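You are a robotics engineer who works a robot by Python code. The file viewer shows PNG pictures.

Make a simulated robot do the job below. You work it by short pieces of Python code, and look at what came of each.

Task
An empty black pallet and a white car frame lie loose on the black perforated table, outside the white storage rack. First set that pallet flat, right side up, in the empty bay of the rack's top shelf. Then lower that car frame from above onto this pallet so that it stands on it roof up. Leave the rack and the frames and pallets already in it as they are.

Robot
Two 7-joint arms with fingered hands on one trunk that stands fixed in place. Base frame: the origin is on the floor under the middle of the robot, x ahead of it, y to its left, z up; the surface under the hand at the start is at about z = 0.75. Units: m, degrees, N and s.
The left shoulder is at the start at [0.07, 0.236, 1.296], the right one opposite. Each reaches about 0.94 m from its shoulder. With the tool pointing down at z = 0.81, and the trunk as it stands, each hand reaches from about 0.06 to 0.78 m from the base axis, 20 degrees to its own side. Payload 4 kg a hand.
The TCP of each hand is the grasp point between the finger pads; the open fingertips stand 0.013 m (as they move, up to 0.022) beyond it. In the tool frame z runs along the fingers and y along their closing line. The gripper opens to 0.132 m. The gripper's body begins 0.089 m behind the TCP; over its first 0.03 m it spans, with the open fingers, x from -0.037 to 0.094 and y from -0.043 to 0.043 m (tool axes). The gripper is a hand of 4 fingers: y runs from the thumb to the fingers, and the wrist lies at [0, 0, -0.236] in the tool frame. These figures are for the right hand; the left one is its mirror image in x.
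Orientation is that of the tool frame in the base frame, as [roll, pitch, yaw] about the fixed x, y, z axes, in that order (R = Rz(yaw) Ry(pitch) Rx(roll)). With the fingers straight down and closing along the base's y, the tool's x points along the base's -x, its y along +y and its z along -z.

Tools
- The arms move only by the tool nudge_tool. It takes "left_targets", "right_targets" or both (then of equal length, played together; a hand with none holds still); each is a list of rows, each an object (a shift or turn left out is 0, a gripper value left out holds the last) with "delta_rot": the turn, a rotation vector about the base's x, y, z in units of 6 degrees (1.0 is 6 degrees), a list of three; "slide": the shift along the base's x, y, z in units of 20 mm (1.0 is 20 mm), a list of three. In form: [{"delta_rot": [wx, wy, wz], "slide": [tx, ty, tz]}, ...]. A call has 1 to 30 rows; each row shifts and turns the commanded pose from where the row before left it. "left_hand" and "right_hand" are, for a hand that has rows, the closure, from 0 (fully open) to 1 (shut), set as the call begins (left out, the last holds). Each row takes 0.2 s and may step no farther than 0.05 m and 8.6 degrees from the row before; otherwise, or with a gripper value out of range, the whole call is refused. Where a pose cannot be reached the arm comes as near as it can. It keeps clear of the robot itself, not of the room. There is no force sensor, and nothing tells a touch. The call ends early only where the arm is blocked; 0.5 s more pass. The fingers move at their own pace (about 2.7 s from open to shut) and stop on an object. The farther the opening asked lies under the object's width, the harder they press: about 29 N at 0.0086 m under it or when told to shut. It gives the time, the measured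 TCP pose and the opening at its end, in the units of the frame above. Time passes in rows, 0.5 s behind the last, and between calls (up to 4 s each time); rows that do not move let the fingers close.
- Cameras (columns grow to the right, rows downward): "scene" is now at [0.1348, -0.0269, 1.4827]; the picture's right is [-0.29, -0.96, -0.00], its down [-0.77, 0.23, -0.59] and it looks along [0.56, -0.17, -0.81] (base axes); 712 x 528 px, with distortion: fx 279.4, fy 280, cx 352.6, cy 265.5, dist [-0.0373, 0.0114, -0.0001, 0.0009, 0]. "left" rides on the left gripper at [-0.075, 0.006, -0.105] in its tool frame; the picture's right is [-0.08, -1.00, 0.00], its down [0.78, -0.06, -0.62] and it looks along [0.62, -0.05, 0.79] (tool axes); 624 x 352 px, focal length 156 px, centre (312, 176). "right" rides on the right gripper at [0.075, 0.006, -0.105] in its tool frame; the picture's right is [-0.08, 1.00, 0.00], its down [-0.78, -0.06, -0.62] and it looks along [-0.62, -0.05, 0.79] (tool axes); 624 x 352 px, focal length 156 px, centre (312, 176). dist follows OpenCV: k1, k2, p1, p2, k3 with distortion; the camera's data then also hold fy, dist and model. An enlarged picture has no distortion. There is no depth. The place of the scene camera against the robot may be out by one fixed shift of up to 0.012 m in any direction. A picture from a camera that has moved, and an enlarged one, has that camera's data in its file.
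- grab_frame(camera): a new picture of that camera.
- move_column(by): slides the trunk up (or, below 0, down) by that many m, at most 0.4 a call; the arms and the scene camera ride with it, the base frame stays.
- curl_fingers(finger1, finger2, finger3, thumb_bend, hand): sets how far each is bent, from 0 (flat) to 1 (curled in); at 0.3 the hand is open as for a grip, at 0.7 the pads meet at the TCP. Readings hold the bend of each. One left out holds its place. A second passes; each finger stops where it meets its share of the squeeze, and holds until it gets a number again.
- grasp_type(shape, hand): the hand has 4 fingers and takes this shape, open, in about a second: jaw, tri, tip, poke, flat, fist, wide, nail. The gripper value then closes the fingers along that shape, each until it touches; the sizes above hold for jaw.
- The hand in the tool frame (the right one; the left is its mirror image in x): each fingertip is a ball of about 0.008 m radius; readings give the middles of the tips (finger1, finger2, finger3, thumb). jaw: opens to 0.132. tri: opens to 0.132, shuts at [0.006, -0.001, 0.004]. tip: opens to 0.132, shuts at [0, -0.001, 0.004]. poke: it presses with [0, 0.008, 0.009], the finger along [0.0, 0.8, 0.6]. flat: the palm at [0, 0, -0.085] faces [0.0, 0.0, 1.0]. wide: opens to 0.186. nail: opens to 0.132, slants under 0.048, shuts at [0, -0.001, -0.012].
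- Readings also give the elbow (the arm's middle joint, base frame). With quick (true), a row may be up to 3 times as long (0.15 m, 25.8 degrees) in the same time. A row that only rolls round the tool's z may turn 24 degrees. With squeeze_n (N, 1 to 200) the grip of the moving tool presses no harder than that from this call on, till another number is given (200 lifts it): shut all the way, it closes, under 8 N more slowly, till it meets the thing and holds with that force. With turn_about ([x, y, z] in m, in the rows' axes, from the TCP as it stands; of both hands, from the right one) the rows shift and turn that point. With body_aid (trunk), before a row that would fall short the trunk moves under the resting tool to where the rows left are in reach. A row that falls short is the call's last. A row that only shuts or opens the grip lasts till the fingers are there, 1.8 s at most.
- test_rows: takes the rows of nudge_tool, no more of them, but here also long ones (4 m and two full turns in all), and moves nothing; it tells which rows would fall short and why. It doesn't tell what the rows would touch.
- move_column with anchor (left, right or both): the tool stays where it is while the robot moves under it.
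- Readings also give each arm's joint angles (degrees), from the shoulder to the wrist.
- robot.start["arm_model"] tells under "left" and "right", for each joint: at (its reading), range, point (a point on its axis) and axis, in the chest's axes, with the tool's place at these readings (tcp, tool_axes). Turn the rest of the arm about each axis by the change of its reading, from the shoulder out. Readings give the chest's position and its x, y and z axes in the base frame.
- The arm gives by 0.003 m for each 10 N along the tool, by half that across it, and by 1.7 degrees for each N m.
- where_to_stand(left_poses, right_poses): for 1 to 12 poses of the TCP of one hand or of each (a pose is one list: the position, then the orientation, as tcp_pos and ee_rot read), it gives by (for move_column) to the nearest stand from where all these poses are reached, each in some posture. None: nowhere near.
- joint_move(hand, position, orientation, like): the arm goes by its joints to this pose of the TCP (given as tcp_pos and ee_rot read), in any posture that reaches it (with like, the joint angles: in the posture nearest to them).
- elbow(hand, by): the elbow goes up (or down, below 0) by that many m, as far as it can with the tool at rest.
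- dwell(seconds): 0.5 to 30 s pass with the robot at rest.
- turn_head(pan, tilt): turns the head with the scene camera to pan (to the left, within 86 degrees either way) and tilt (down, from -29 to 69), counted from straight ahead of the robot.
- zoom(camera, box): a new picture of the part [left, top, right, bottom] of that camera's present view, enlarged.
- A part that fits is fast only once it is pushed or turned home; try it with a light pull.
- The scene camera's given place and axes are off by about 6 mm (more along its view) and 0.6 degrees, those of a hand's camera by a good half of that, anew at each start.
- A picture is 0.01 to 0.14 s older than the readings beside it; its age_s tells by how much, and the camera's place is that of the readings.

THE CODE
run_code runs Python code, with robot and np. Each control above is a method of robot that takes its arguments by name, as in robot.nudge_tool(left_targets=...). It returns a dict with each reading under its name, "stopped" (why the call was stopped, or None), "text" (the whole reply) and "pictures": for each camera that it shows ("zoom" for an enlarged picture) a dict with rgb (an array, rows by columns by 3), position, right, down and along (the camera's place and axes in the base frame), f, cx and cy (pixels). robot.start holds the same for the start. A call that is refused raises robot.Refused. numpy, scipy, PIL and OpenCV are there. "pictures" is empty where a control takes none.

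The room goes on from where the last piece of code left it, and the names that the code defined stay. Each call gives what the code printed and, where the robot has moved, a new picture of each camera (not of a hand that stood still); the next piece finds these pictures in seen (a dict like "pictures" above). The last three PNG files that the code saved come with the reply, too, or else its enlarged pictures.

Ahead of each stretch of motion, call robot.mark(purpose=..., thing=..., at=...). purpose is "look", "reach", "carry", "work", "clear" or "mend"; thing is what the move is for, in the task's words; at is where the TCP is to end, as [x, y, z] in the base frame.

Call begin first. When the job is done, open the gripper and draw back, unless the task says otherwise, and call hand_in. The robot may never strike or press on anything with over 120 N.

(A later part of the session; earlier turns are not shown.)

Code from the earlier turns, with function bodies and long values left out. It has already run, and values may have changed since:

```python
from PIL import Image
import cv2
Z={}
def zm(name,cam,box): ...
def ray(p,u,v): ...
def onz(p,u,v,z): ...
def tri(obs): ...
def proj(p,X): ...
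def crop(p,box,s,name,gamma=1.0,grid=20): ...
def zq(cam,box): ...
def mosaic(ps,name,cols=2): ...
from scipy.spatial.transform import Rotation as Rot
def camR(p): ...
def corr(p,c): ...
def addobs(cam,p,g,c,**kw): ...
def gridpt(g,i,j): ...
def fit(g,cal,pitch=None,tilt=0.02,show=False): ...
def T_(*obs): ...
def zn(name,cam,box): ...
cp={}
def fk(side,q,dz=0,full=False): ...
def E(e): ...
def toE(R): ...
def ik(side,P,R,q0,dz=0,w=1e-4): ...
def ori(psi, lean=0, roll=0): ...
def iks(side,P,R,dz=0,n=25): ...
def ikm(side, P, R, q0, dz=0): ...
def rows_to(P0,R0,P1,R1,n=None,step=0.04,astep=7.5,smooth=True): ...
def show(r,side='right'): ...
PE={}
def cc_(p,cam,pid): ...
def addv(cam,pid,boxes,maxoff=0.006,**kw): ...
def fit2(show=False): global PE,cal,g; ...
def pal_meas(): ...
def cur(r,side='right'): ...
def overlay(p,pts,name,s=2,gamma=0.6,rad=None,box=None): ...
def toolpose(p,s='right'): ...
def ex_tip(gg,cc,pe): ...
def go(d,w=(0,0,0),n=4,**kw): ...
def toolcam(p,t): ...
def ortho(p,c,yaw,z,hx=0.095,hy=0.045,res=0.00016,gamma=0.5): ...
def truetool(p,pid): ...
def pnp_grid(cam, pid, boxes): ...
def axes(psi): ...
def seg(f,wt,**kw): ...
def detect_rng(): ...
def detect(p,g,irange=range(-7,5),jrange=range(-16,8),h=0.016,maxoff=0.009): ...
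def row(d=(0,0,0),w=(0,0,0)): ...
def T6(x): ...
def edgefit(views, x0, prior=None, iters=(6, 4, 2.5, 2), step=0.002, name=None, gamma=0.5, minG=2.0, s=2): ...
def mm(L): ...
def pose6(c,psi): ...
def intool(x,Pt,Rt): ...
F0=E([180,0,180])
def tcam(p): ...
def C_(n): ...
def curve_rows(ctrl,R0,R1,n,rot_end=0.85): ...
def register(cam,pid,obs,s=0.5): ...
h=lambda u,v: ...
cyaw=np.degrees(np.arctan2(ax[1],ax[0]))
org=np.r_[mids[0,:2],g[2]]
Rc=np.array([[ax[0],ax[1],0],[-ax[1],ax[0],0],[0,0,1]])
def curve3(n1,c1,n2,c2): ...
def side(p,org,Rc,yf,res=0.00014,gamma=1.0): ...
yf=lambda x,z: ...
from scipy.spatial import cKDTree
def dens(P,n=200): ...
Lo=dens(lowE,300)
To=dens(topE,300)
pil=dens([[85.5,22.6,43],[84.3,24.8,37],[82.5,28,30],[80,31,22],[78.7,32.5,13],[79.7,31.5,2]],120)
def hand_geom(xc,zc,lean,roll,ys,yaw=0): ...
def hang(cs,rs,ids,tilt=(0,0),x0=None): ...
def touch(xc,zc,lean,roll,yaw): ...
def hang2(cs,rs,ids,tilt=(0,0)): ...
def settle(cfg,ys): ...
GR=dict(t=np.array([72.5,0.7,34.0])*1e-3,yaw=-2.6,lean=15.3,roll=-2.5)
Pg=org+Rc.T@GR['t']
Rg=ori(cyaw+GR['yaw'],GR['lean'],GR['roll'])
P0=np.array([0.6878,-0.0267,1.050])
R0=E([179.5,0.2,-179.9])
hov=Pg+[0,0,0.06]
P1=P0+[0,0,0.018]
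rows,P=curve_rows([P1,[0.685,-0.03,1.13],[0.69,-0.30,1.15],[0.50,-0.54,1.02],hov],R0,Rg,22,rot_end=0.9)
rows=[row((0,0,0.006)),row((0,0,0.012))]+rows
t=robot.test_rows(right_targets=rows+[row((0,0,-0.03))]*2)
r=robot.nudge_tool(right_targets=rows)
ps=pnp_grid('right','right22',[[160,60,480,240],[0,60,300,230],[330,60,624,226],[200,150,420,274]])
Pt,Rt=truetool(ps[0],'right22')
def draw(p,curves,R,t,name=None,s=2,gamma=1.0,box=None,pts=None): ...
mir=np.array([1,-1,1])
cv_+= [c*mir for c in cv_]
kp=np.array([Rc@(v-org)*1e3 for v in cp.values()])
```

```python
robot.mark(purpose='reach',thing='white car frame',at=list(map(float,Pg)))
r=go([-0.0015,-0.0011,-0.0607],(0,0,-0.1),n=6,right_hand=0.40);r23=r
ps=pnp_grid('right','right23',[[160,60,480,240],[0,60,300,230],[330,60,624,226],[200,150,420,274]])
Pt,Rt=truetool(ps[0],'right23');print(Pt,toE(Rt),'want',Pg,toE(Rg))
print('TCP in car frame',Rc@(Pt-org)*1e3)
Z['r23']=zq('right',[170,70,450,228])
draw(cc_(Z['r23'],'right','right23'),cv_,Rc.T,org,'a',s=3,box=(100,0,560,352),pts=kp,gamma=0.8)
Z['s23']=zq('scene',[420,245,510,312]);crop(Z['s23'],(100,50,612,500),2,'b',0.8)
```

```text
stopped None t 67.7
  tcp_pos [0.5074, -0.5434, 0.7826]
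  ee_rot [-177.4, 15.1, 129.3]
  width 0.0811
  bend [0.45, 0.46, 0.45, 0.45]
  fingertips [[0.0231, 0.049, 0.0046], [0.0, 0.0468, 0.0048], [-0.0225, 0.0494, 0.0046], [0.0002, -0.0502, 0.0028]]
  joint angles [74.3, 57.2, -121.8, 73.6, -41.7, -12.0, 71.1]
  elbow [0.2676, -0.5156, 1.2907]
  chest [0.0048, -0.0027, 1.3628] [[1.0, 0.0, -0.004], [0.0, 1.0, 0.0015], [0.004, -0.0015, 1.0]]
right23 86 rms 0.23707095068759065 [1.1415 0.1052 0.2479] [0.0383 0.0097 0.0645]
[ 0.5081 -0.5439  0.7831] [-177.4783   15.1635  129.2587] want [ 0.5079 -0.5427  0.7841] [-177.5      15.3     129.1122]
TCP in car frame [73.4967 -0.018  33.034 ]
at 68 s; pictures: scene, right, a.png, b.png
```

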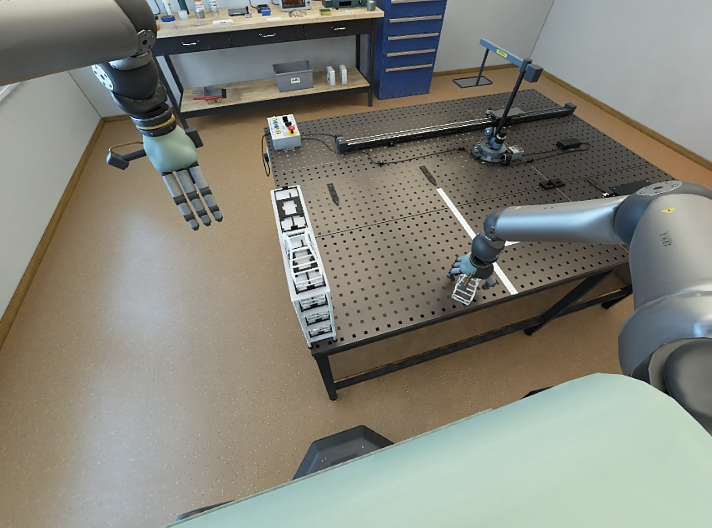

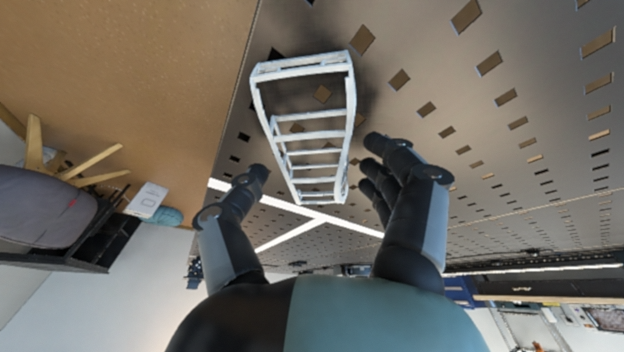

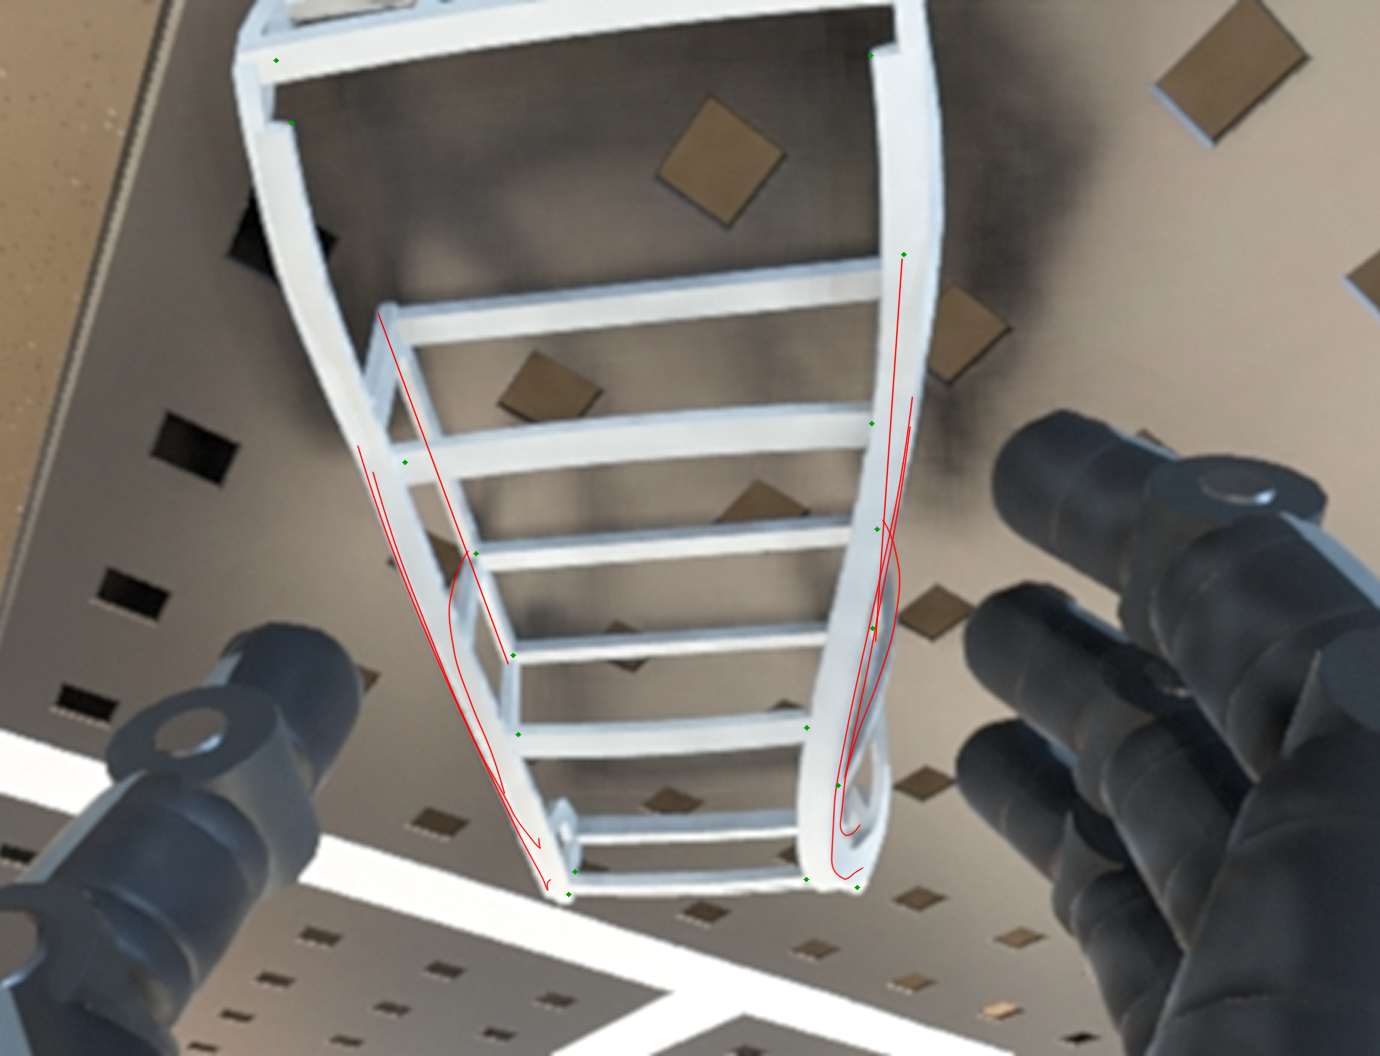

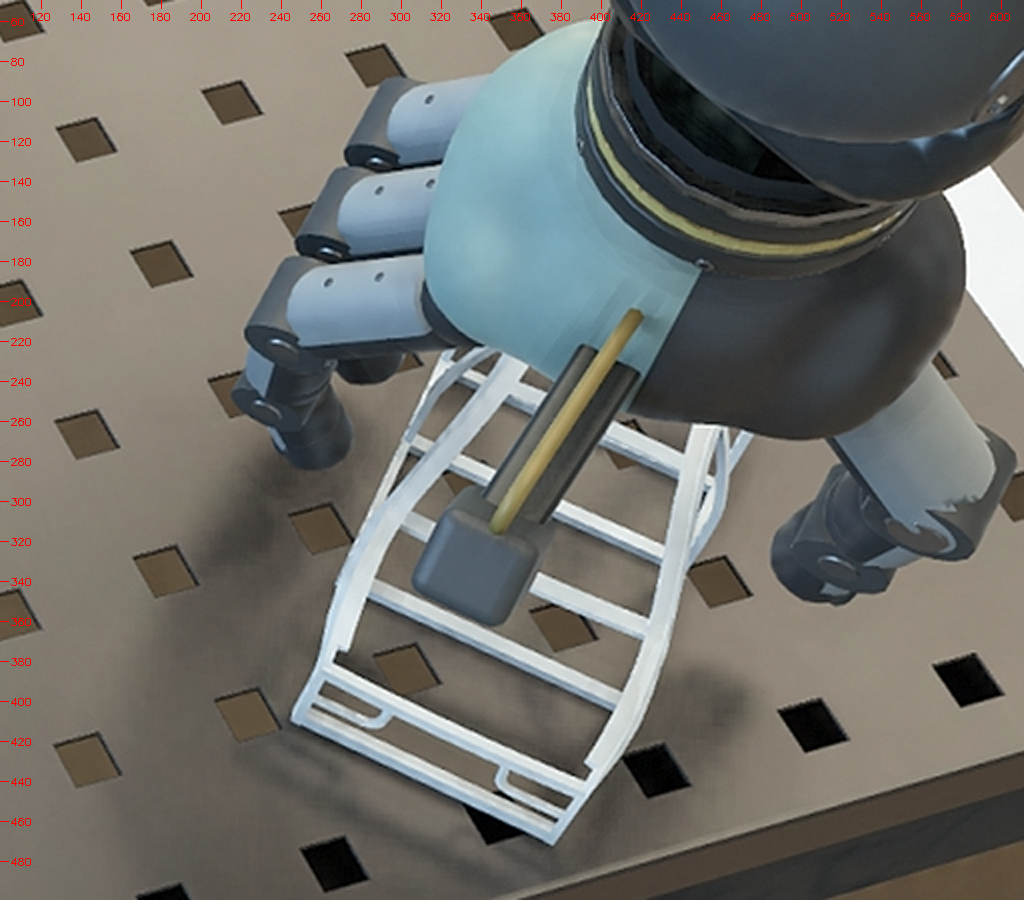

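```python
d=Rc.T@np.array([-1.3,0.6,0.8])*1e-3
r=robot.nudge_tool(right_targets=[row(d)],squeeze_n=4);show(r)
r=robot.curl_fingers(finger1=0.567,finger2=0.517,finger3=0.586,thumb_bend=0.58,hand='right');show(r)
ps=pnp_grid('right','right24',[[160,60,480,240],[0,60,300,230],[330,60,624,226],[200,150,420,274]])
Pt,Rt=truetool(ps[0],'right24');print('TCP in car frame',Rc@(Pt-org)*1e3)
Z['r24']=zq('right',[170,70,450,228])
draw(cc_(Z['r24'],'right','right24'),cv_,Rc.T,org,'a',s=3,box=(100,0,560,352),pts=kp,gamma=0.7)
Z['s24']=zq('scene',[420,245,510,312]);crop(Z['s24'],(100,50,612,500),2,'b',0.8)
```

```text
stopped None t 68.2
  tcp_pos [0.5079, -0.5424, 0.7836]
  ee_rot [-177.4, 15.2, 129.3]
  width 0.0801
  bend [0.46, 0.46, 0.46, 0.46]
  fingertips [[0.0232, 0.0479, 0.0048], [0.0005, 0.0479, 0.0043], [-0.0224, 0.0472, 0.0051], [0.0002, -0.0502, 0.0028]]
  joint angles [74.4, 57.3, -121.7, 74.0, -41.8, -12.2, 71.3]
  elbow [0.2676, -0.5156, 1.2907]
  chest [0.0048, -0.0026, 1.3628] [[1.0, 0.0, -0.004], [0.0, 1.0, 0.0015], [0.004, -0.0015, 1.0]]
stopped None t 69.5
  tcp_pos [0.508, -0.5421, 0.7836]
  ee_rot [-177.4, 15.1, 129.3]
  width 0.0621
  bend [0.52, 0.5, 0.52, 0.53]
  fingertips [[0.0237, 0.0367, 0.0047], [-0.0002, 0.0396, 0.0052], [-0.024, 0.0381, 0.0056], [-0.0006, -0.0374, 0.0042]]
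  joint angles [74.4, 57.3, -121.7, 73.9, -41.8, -12.2, 71.3]
  elbow [0.2676, -0.5156, 1.2907]
  chest [0.0049, -0.0026, 1.3628] [[1.0, 0.0, -0.004], [0.0, 1.0, 0.0015], [0.004, -0.0015, 1.0]]
right24 82 rms 0.23994562876140416 [2.0619 0.5819 1.19  ] [-0.0068 -0.0522 -0.0512]
TCP in car frame [71.9015  1.1118 33.5763]
at 69 s; pictures: scene, right, a.png, b.png
```

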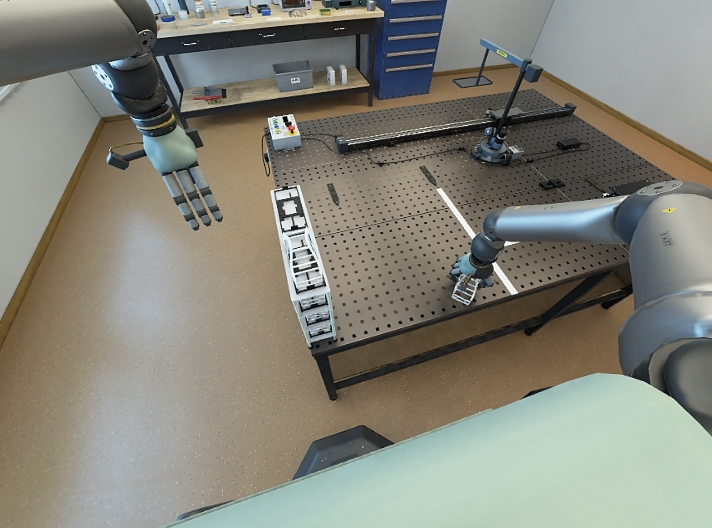

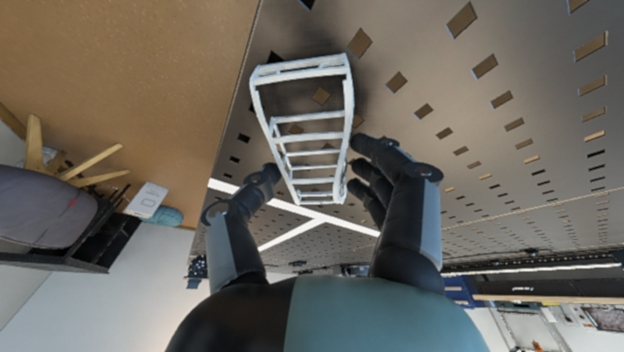

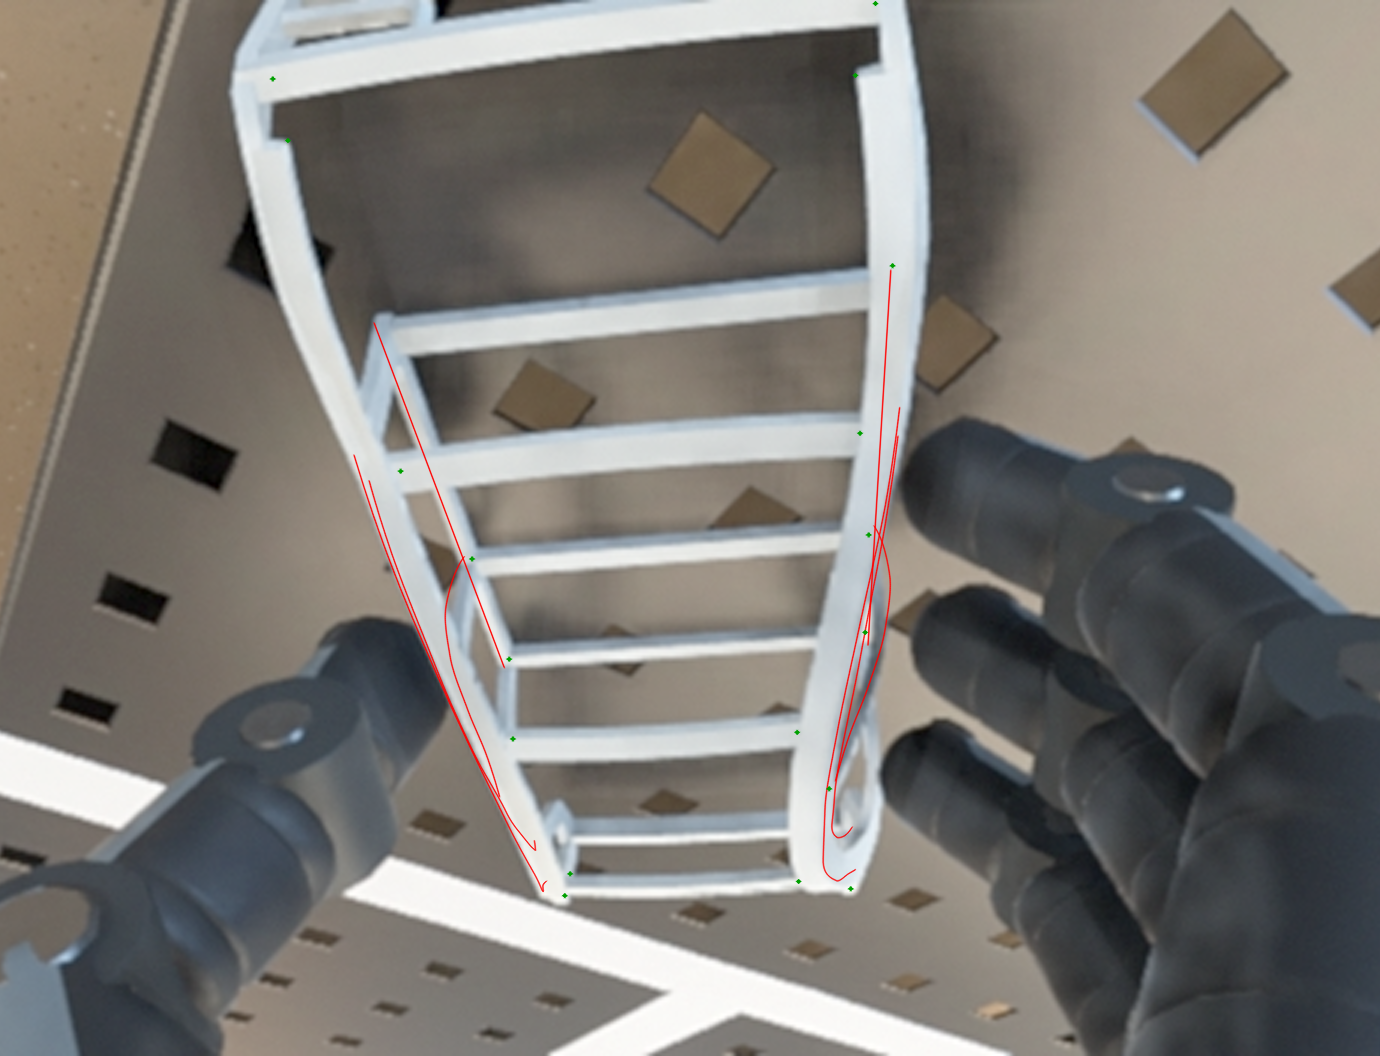

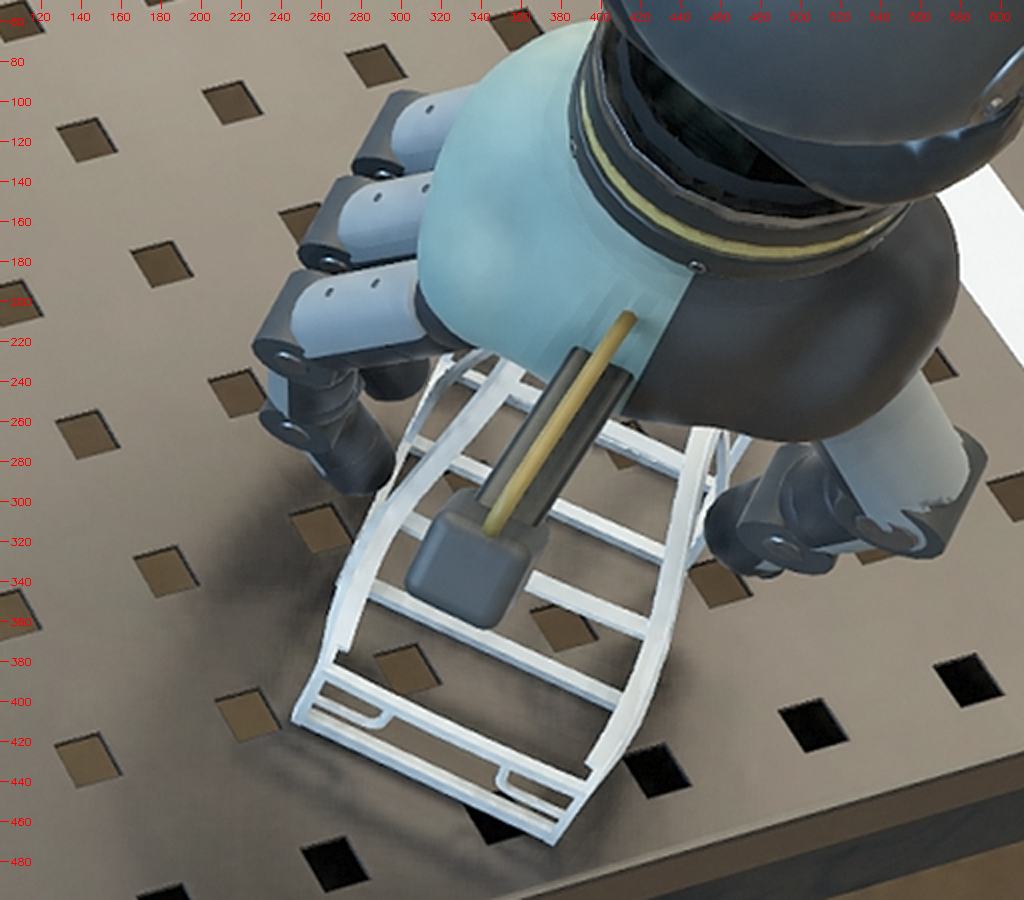

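```python
r=robot.dwell(seconds=0.5);show(r)
PE['right25']=PE['right24']
ps=pnp_grid('right','right25',[[160,60,480,240],[0,60,300,230],[330,60,624,226],[200,150,420,274]])
Pt,Rt=truetool(ps[0],'right25');print('TCP in car frame',Rc@(Pt-org)*1e3)
print('tips in car frame',(np.array(r['right_fingertips'])@Rt.T+Pt-org)@Rc.T*1e3)
Z['r25']=zq('right',[170,70,450,228])
draw(cc_(Z['r25'],'right','right25'),cv_,Rc.T,org,'a',s=3,box=(100,0,560,352),pts=kp,gamma=0.7)
Z['s25']=zq('scene',[420,245,510,312]);crop(Z['s25'],(100,50,612,500),2,'b',0.8)
```

```text
stopped None t 70.0
  tcp_pos [0.5079, -0.5422, 0.7836]
  ee_rot [-177.4, 15.1, 129.3]
  width 0.0545
  bend [0.55, 0.51, 0.55, 0.56]
  fingertips [[0.0225, 0.0328, 0.0048], [-0.0004, 0.039, 0.0053], [-0.0234, 0.033, 0.0053], [0.0005, -0.0321, 0.0042]]
  joint angles [74.4, 57.3, -121.7, 73.9, -41.8, -12.2, 71.3]
  elbow [0.2676, -0.5156, 1.2907]
  chest [0.0049, -0.0026, 1.3628] [[1.0, 0.0, -0.004], [0.0, 1.0, 0.0015], [0.004, -0.0015, 1.0]]
right25 81 rms 0.24188336701290467 [2.2395 0.5062 1.168 ] [-0.0163 -0.0637 -0.049 ]
TCP in car frame [71.8754  1.1166 33.5383]
tips in car frame [[ 53.2195  34.512   21.6289]
 [ 75.7667  39.7154  26.8873]
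 [ 97.6144  32.7713  33.1688]
 [ 70.7317 -31.1171  30.7127]]
at 70 s; pictures: scene, right, a.png, b.png
```

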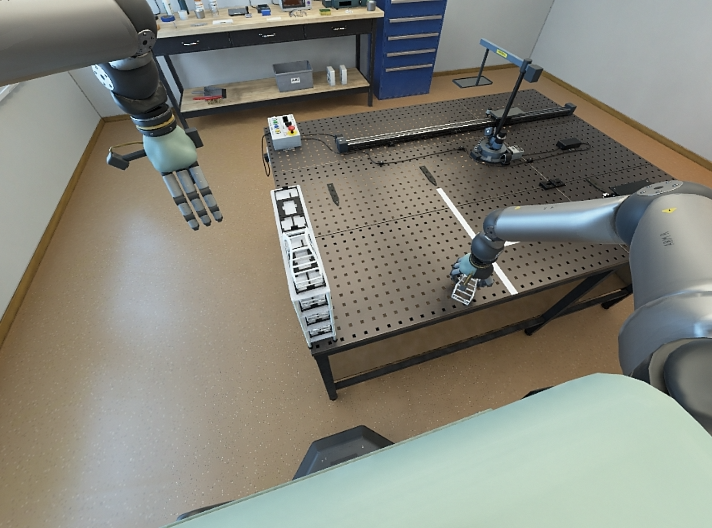

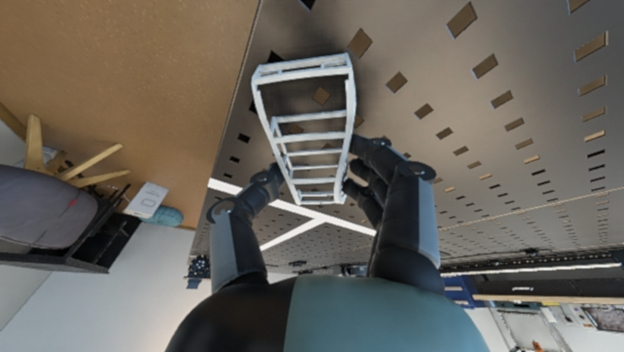

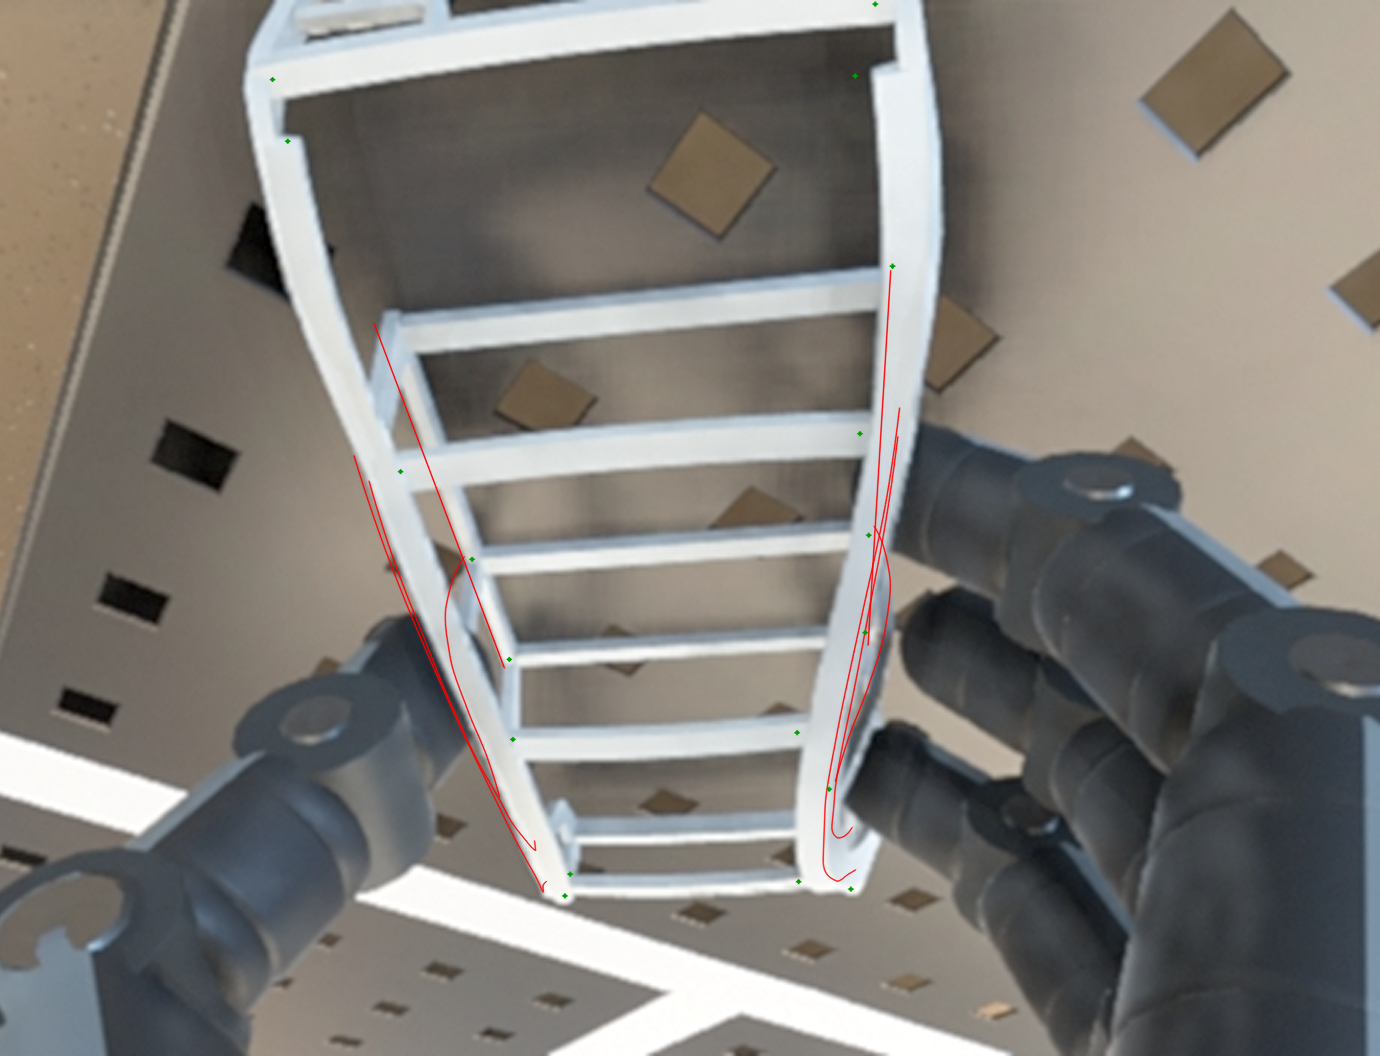

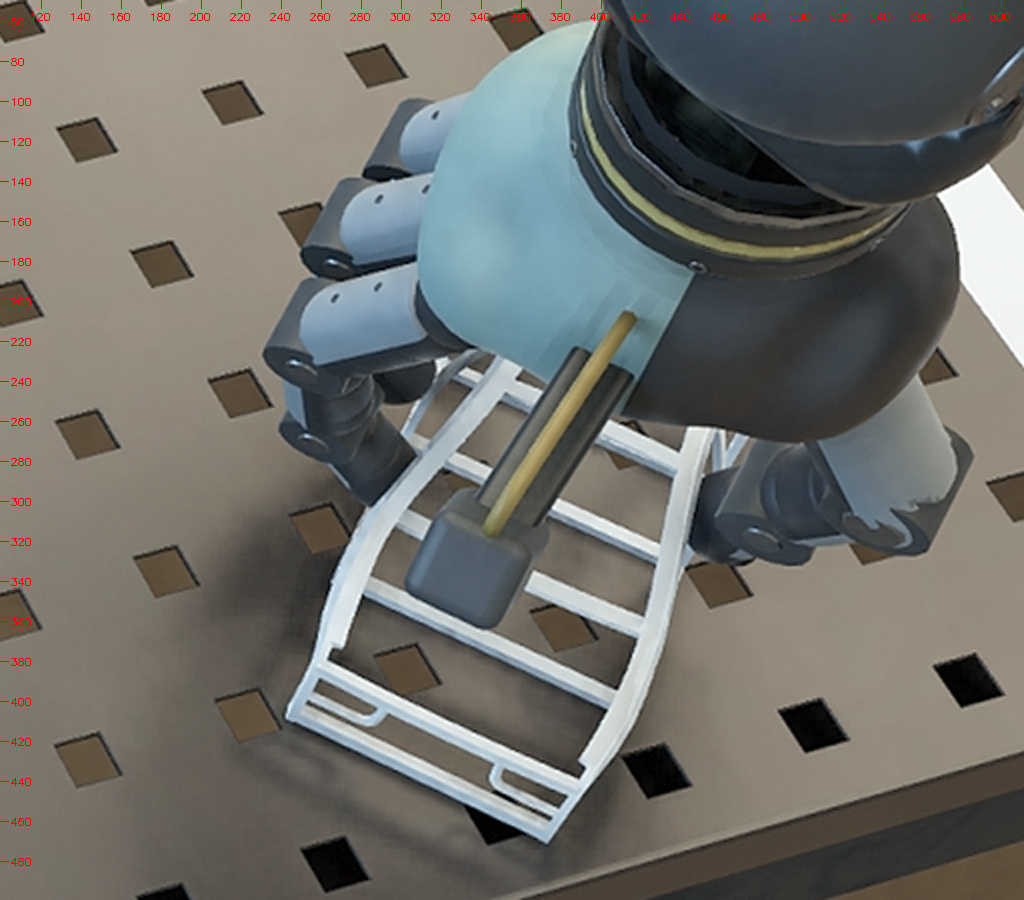

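```python
r=robot.dwell(seconds=1.2);show(r)
PE['right26']=PE['right25']
ps=pnp_grid('right','right26',[[160,60,480,240],[0,60,300,230],[330,60,624,226],[200,150,420,274]])
Pt,Rt=truetool(ps[0],'right26');print('TCP in car frame',Rc@(Pt-org)*1e3)
print('tips in car frame',(np.array(r['right_fingertips'])@Rt.T+Pt-org)@Rc.T*1e3)
Z['r26']=zq('right',[170,60,450,218])
draw(cc_(Z['r26'],'right','right26'),cv_,Rc.T,org,'a',s=3,box=(100,0,560,352),pts=kp,gamma=0.7)
Z['s26']=zq('scene',[420,245,510,312]);crop(Z['s26'],(100,50,612,500),2,'b',0.8)
```

```text
stopped None t 71.5
  tcp_pos [0.508, -0.5422, 0.7836]
  ee_rot [-177.4, 15.1, 129.3]
  width 0.0521
  bend [0.56, 0.51, 0.58, 0.57]
  fingertips [[0.0232, 0.0309, 0.0057], [-0.0004, 0.039, 0.0053], [-0.0229, 0.0279, 0.0046], [0.0005, -0.0321, 0.0042]]
  joint angles [74.4, 57.2, -121.7, 73.9, -41.8, -12.2, 71.3]
  elbow [0.2676, -0.5156, 1.2907]
  chest [0.0049, -0.0026, 1.3628] [[1.0, 0.0, -0.0041], [0.0, 1.0, 0.0015], [0.0041, -0.0015, 1.0]]
right26 83 rms 0.2467859785854963 [2.0317 0.5766 1.1377] [-0.004  -0.0528 -0.0565]
TCP in car frame [71.846   1.0776 33.597 ]
tips in car frame [[ 52.6338  32.5513  20.7192]
 [ 75.725   39.6773  26.9438]
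 [ 96.6352  27.7109  33.9808]
 [ 70.711  -31.1565  30.7729]]
at 71 s; pictures: scene, a.png, b.png
```

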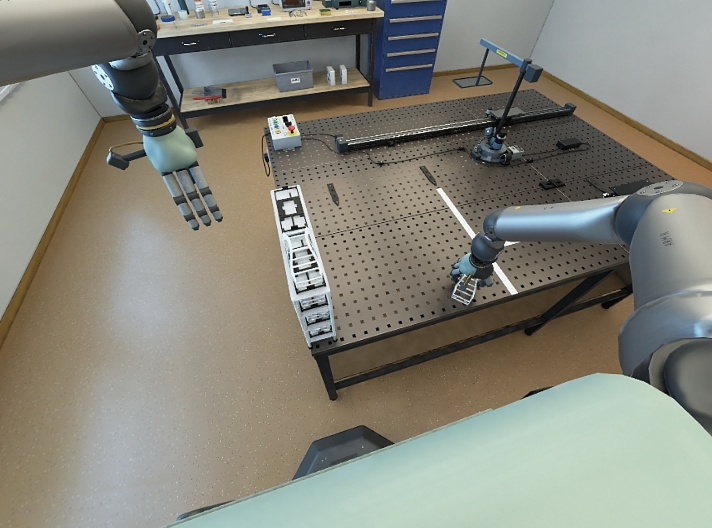

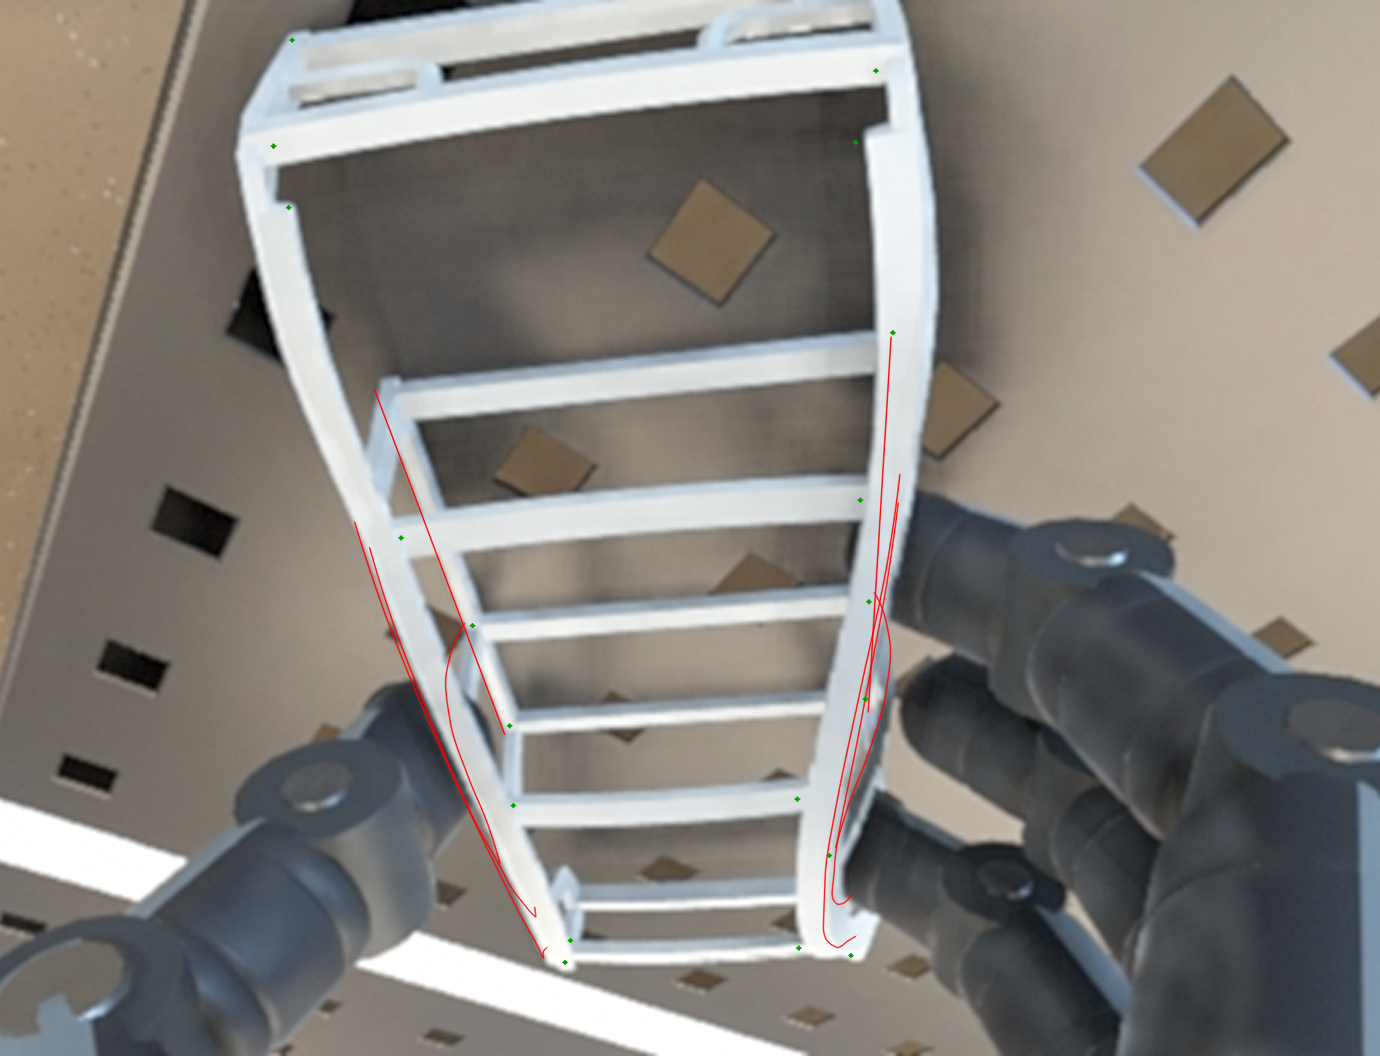

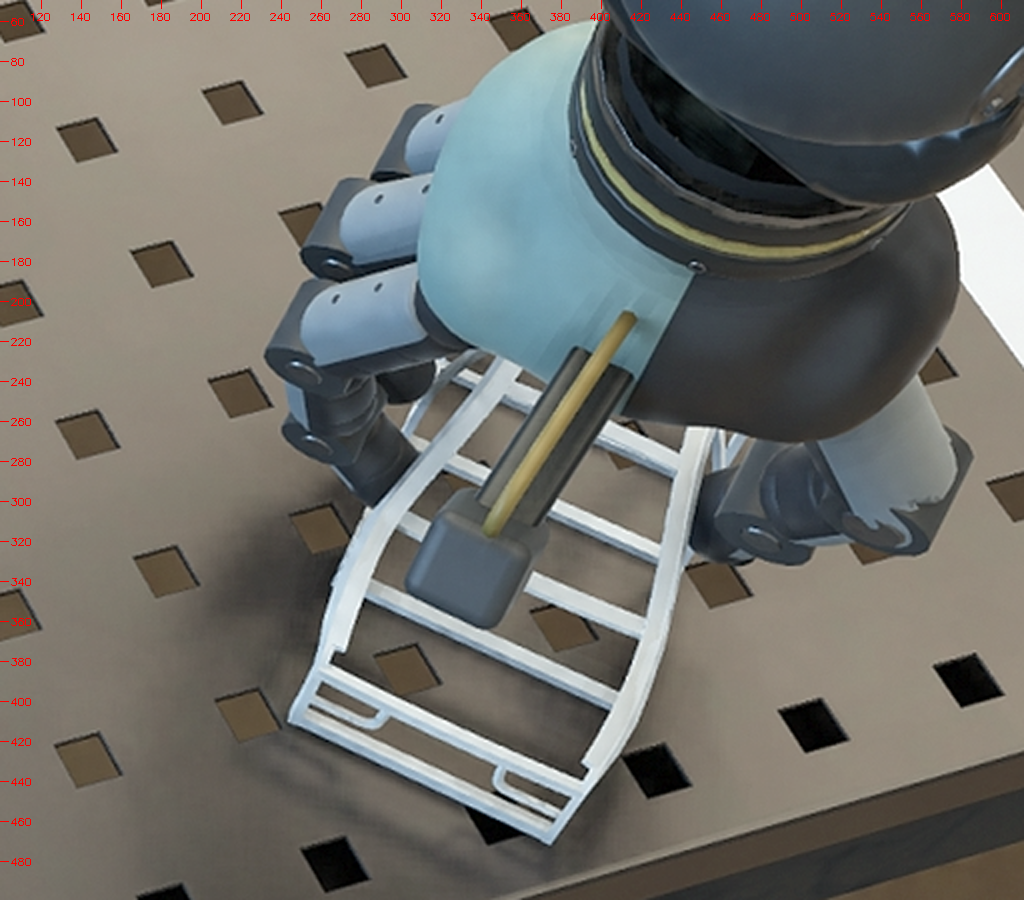

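```python
robot.mark(purpose='carry',thing='white car frame',at=[0.508,-0.5422,0.796])
r=robot.nudge_tool(right_targets=[row((0,0,z*1e-3)) for z in [2,3,4,3]]);show(r);r27=r
Z['r27']=zq('right',[170,60,450,218])
ims=[(255*(Z[k]['rgb'][:,100:560]/255.)**0.7).astype(np.uint8) for k in ['r26','r27']]
mosaic([cv2.resize(i,None,fx=2,fy=2,interpolation=cv2.INTER_CUBIC) for i in ims],'a')
Z['s27']=zq('scene',[420,245,510,312]);crop(Z['s27'],(100,50,612,500),2,'b',0.8)
```

```text
stopped None t 73.0
  tcp_pos [0.5068, -0.5435, 0.7974]
  ee_rot [-177.4, 15.2, 129.3]
  width 0.0521
  bend [0.56, 0.51, 0.58, 0.57]
  fingertips [[0.0232, 0.0309, 0.0057], [-0.0004, 0.039, 0.0053], [-0.0229, 0.0279, 0.0046], [0.0005, -0.0321, 0.0042]]
  joint angles [75.9, 58.6, -121.3, 75.9, -43.4, -12.8, 71.2]
  elbow [0.2649, -0.5168, 1.298]
  chest [0.0049, -0.0026, 1.3628] [[1.0, 0.0, -0.0041], [0.0, 1.0, 0.0015], [0.0041, -0.0015, 1.0]]
at 73 s; pictures: scene, right, a.png, b.png
```

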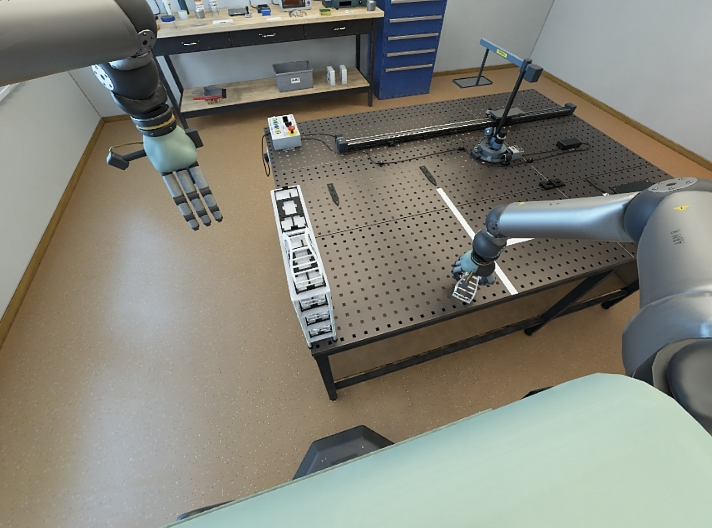

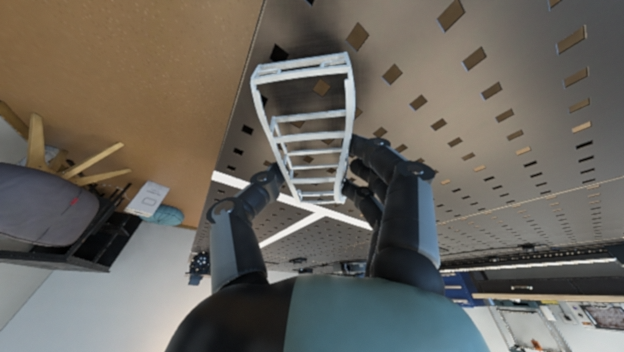

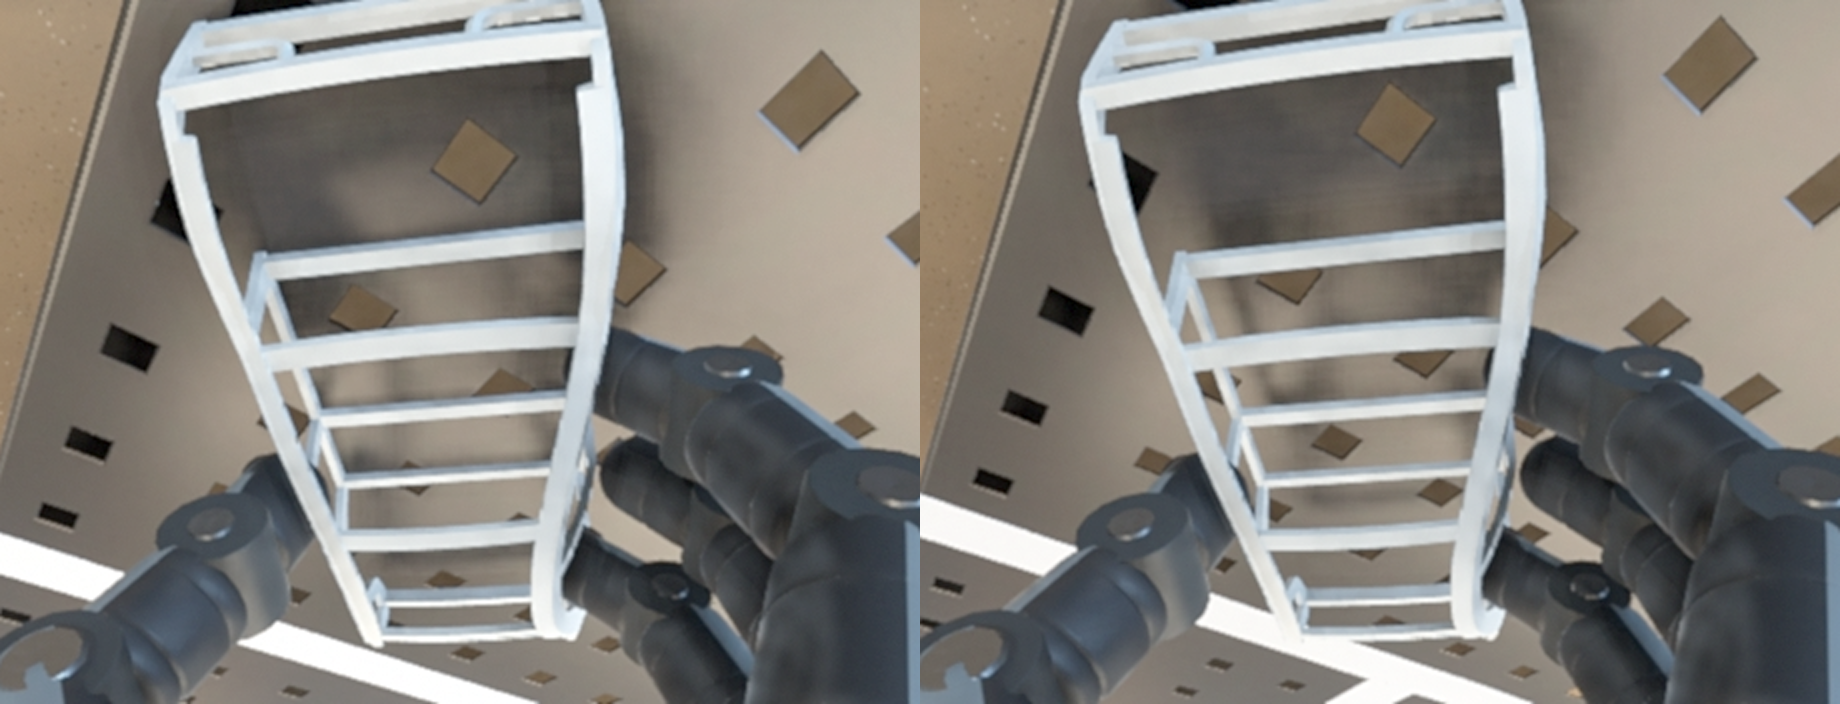

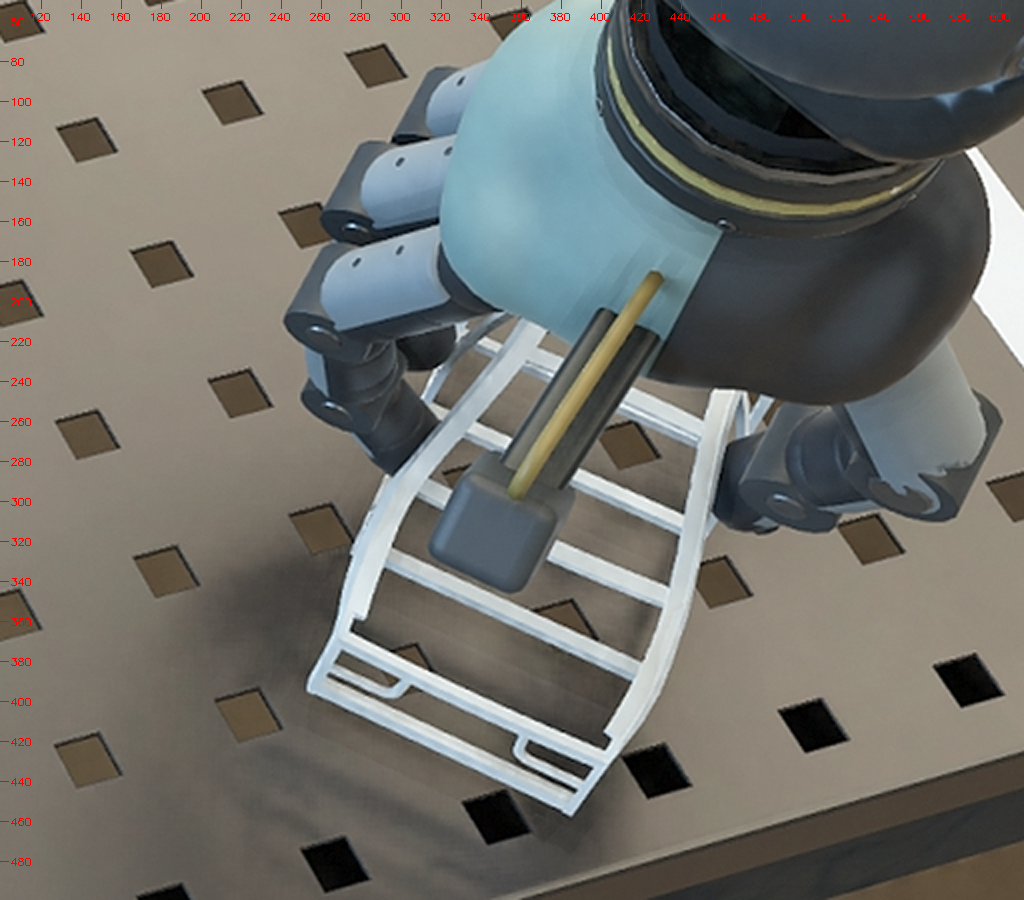

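```python
def bar(x,y,z,bow=0,up=0): 
    t=np.linspace(-1,1,40);return np.stack([x+bow*(1-t*t),y*t,z+up*(1-t*t)],1)
railc=dens([[2,27,20],[6,26.5,22.5],[25,28.5,24],[41,27.5,26.5],[56,23.5,38],[70,20.3,44.5],[83,19,47],[98,19,46.5],[115,21.5,41],[135,26,30],[149,27.5,24]],200)
wires=[railc,railc*mir,bar(2.5,26,19,-1),bar(1.5,26,1.5),bar(1.5,26,10),bar(38.5,30,2),bar(41,25.5,26,-2,1),bar(80,30,2),bar(103.5,30,2),bar(70.3,17.7,44,0,1),bar(109,17.7,43,0,1),bar(146,26,11)]
for c in [dens([[36.5,30.5,2],[105,30.5,2]],80),dens([[39.5,30.5,2],[40,29.5,22]],30),dens([[1.5,27,1],[2,27,19]],30)]: wires+=[c,c*mir]
WP=np.vstack(wires)*1e-3
def template(p,R,t,thr=150,maxd=14):
    gr=cv2.GaussianBlur(p['rgb'].min(2).astype(np.float32),(0,0),0.8)
    from skimage import measure
    return None
def template(p,R,t,thr=140,maxd=14):
    gr=cv2.GaussianBlur(p['rgb'].min(2).astype(np.float32),(0,0),0.8)
    cs,_=cv2.findContours((gr>thr).astype(np.uint8),cv2.RETR_LIST,cv2.CHAIN_APPROX_NONE)
    gx=cv2.Sobel(gr,cv2.CV_32F,1,0,ksize=5);gy=cv2.Sobel(gr,cv2.CV_32F,0,1,ksize=5)
    Ww=WP@R.T+t;uvw=proj(p,Ww);kt=cKDTree(uvw);dep=(Ww-p['position'])@p['along'];segs=[]
    gimg=cv2.GaussianBlur(255*(p['rgb'].astype(np.float32)/255)**0.8,(0,0),0.7)
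    for c in cs:
        c=c[:,0,:]
        if len(c)<30: continue
        for k in range(0,len(c),5):
            u,v=c[k]
            if u<6 or v<6 or u>p['rgb'].shape[1]-7 or v>p['rgb'].shape[0]-7: continue
            a=c[(k+5)%len(c)]-c[k];b=c[k]-c[k-5]
            if a@b<0.93*np.linalg.norm(a)*np.linalg.norm(b): continue
            n=np.array([gx[v,u],gy[v,u]]);n/=np.linalg.norm(n)+1e-9
            dd,j=kt.query([u,v])
            if dd>maxd*0.1/dep[j]*0.8: continue
            ss=np.arange(-3,3.01,.25);q=(np.array([u,v])+n*ss[:,None]).astype(np.float32)
            pr=cv2.remap(gimg,q[None,:,0],q[None,:,1],cv2.INTER_LINEAR)[0];G=np.linalg.norm(pr[4:]-pr[:-4],axis=1);i=G.argmax()
            if G[i]<25 or i in(0,len(G)-1): continue
            m=np.array([u,v])+n*(ss[2+i]+0.25*0.5*(G[i-1]-G[i+1])/(G[i-1]-2*G[i]+G[i+1]));tv=np.array([-n[1],n[0]]);ends=[]
            for e in (-1.5,1.5):
                o,d=ray(p,*(m+e*tv));ends.append(R.T@(o+d*dep[j]/(d@p['along'])-t))
            segs.append(np.array(ends))
    return segs
P24=cc_(Z['r24'],'right','right24')
CSeg=template(P24,Rc.T,org);print(len(CSeg))
def to_up(Rw,tw,Pt,Rt):
    Ru=Rt@F0.T;return np.r_[Ru.T@(tw-Pt),Rot.from_matrix(Ru.T@Rw).as_rotvec()]
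Pt,Rt=truetool(Z['r24'],'right24');c24=to_up(Rc.T,org,Pt,Rt)
def rel(x):
    R,t=T6(x);Rh=R.T;e=Rot.from_matrix(Rh).as_euler('ZYX',degrees=True);print('   TCP in car',np.round(-R.T@t*1e3,2),'yaw,lean,roll',np.round([e[0],-e[1],e[2]],2))
x=edgefit([(tcam(Z['r24']),CSeg)],c24,gamma=0.8,minG=12);rel(x)
c26=edgefit([(tcam(Z['r26']),CSeg)],c24,gamma=0.8,minG=12,iters=(6,5,4,2.5,2));rel(c26)
c27=edgefit([(tcam(Z['r27']),CSeg)],c26,gamma=0.8,minG=12,name='a');rel(c27)
```

```text
453
fit [-78.0751  -3.6197 -13.7532] rpy [ 3.26 15.06  3.24] med 0.08 n [906]
   TCP in car [71.89  1.11 33.58] yaw,lean,roll [-2.48 15.21 -2.5 ]
fit [-78.4393  -3.0109 -13.5288] rpy [ 3.44 15.03  3.54] med 0.2 n [906]
   TCP in car [72.28  0.17 33.47] yaw,lean,roll [-2.74 15.19 -2.6 ]
fit [-78.495   -2.817  -13.4515] rpy [ 3.53 15.16  3.45] med 0.24 n [895]
   TCP in car [72.27  0.16 33.57] yaw,lean,roll [-2.61 15.32 -2.72]
at 73 s; pictures: a.png
```

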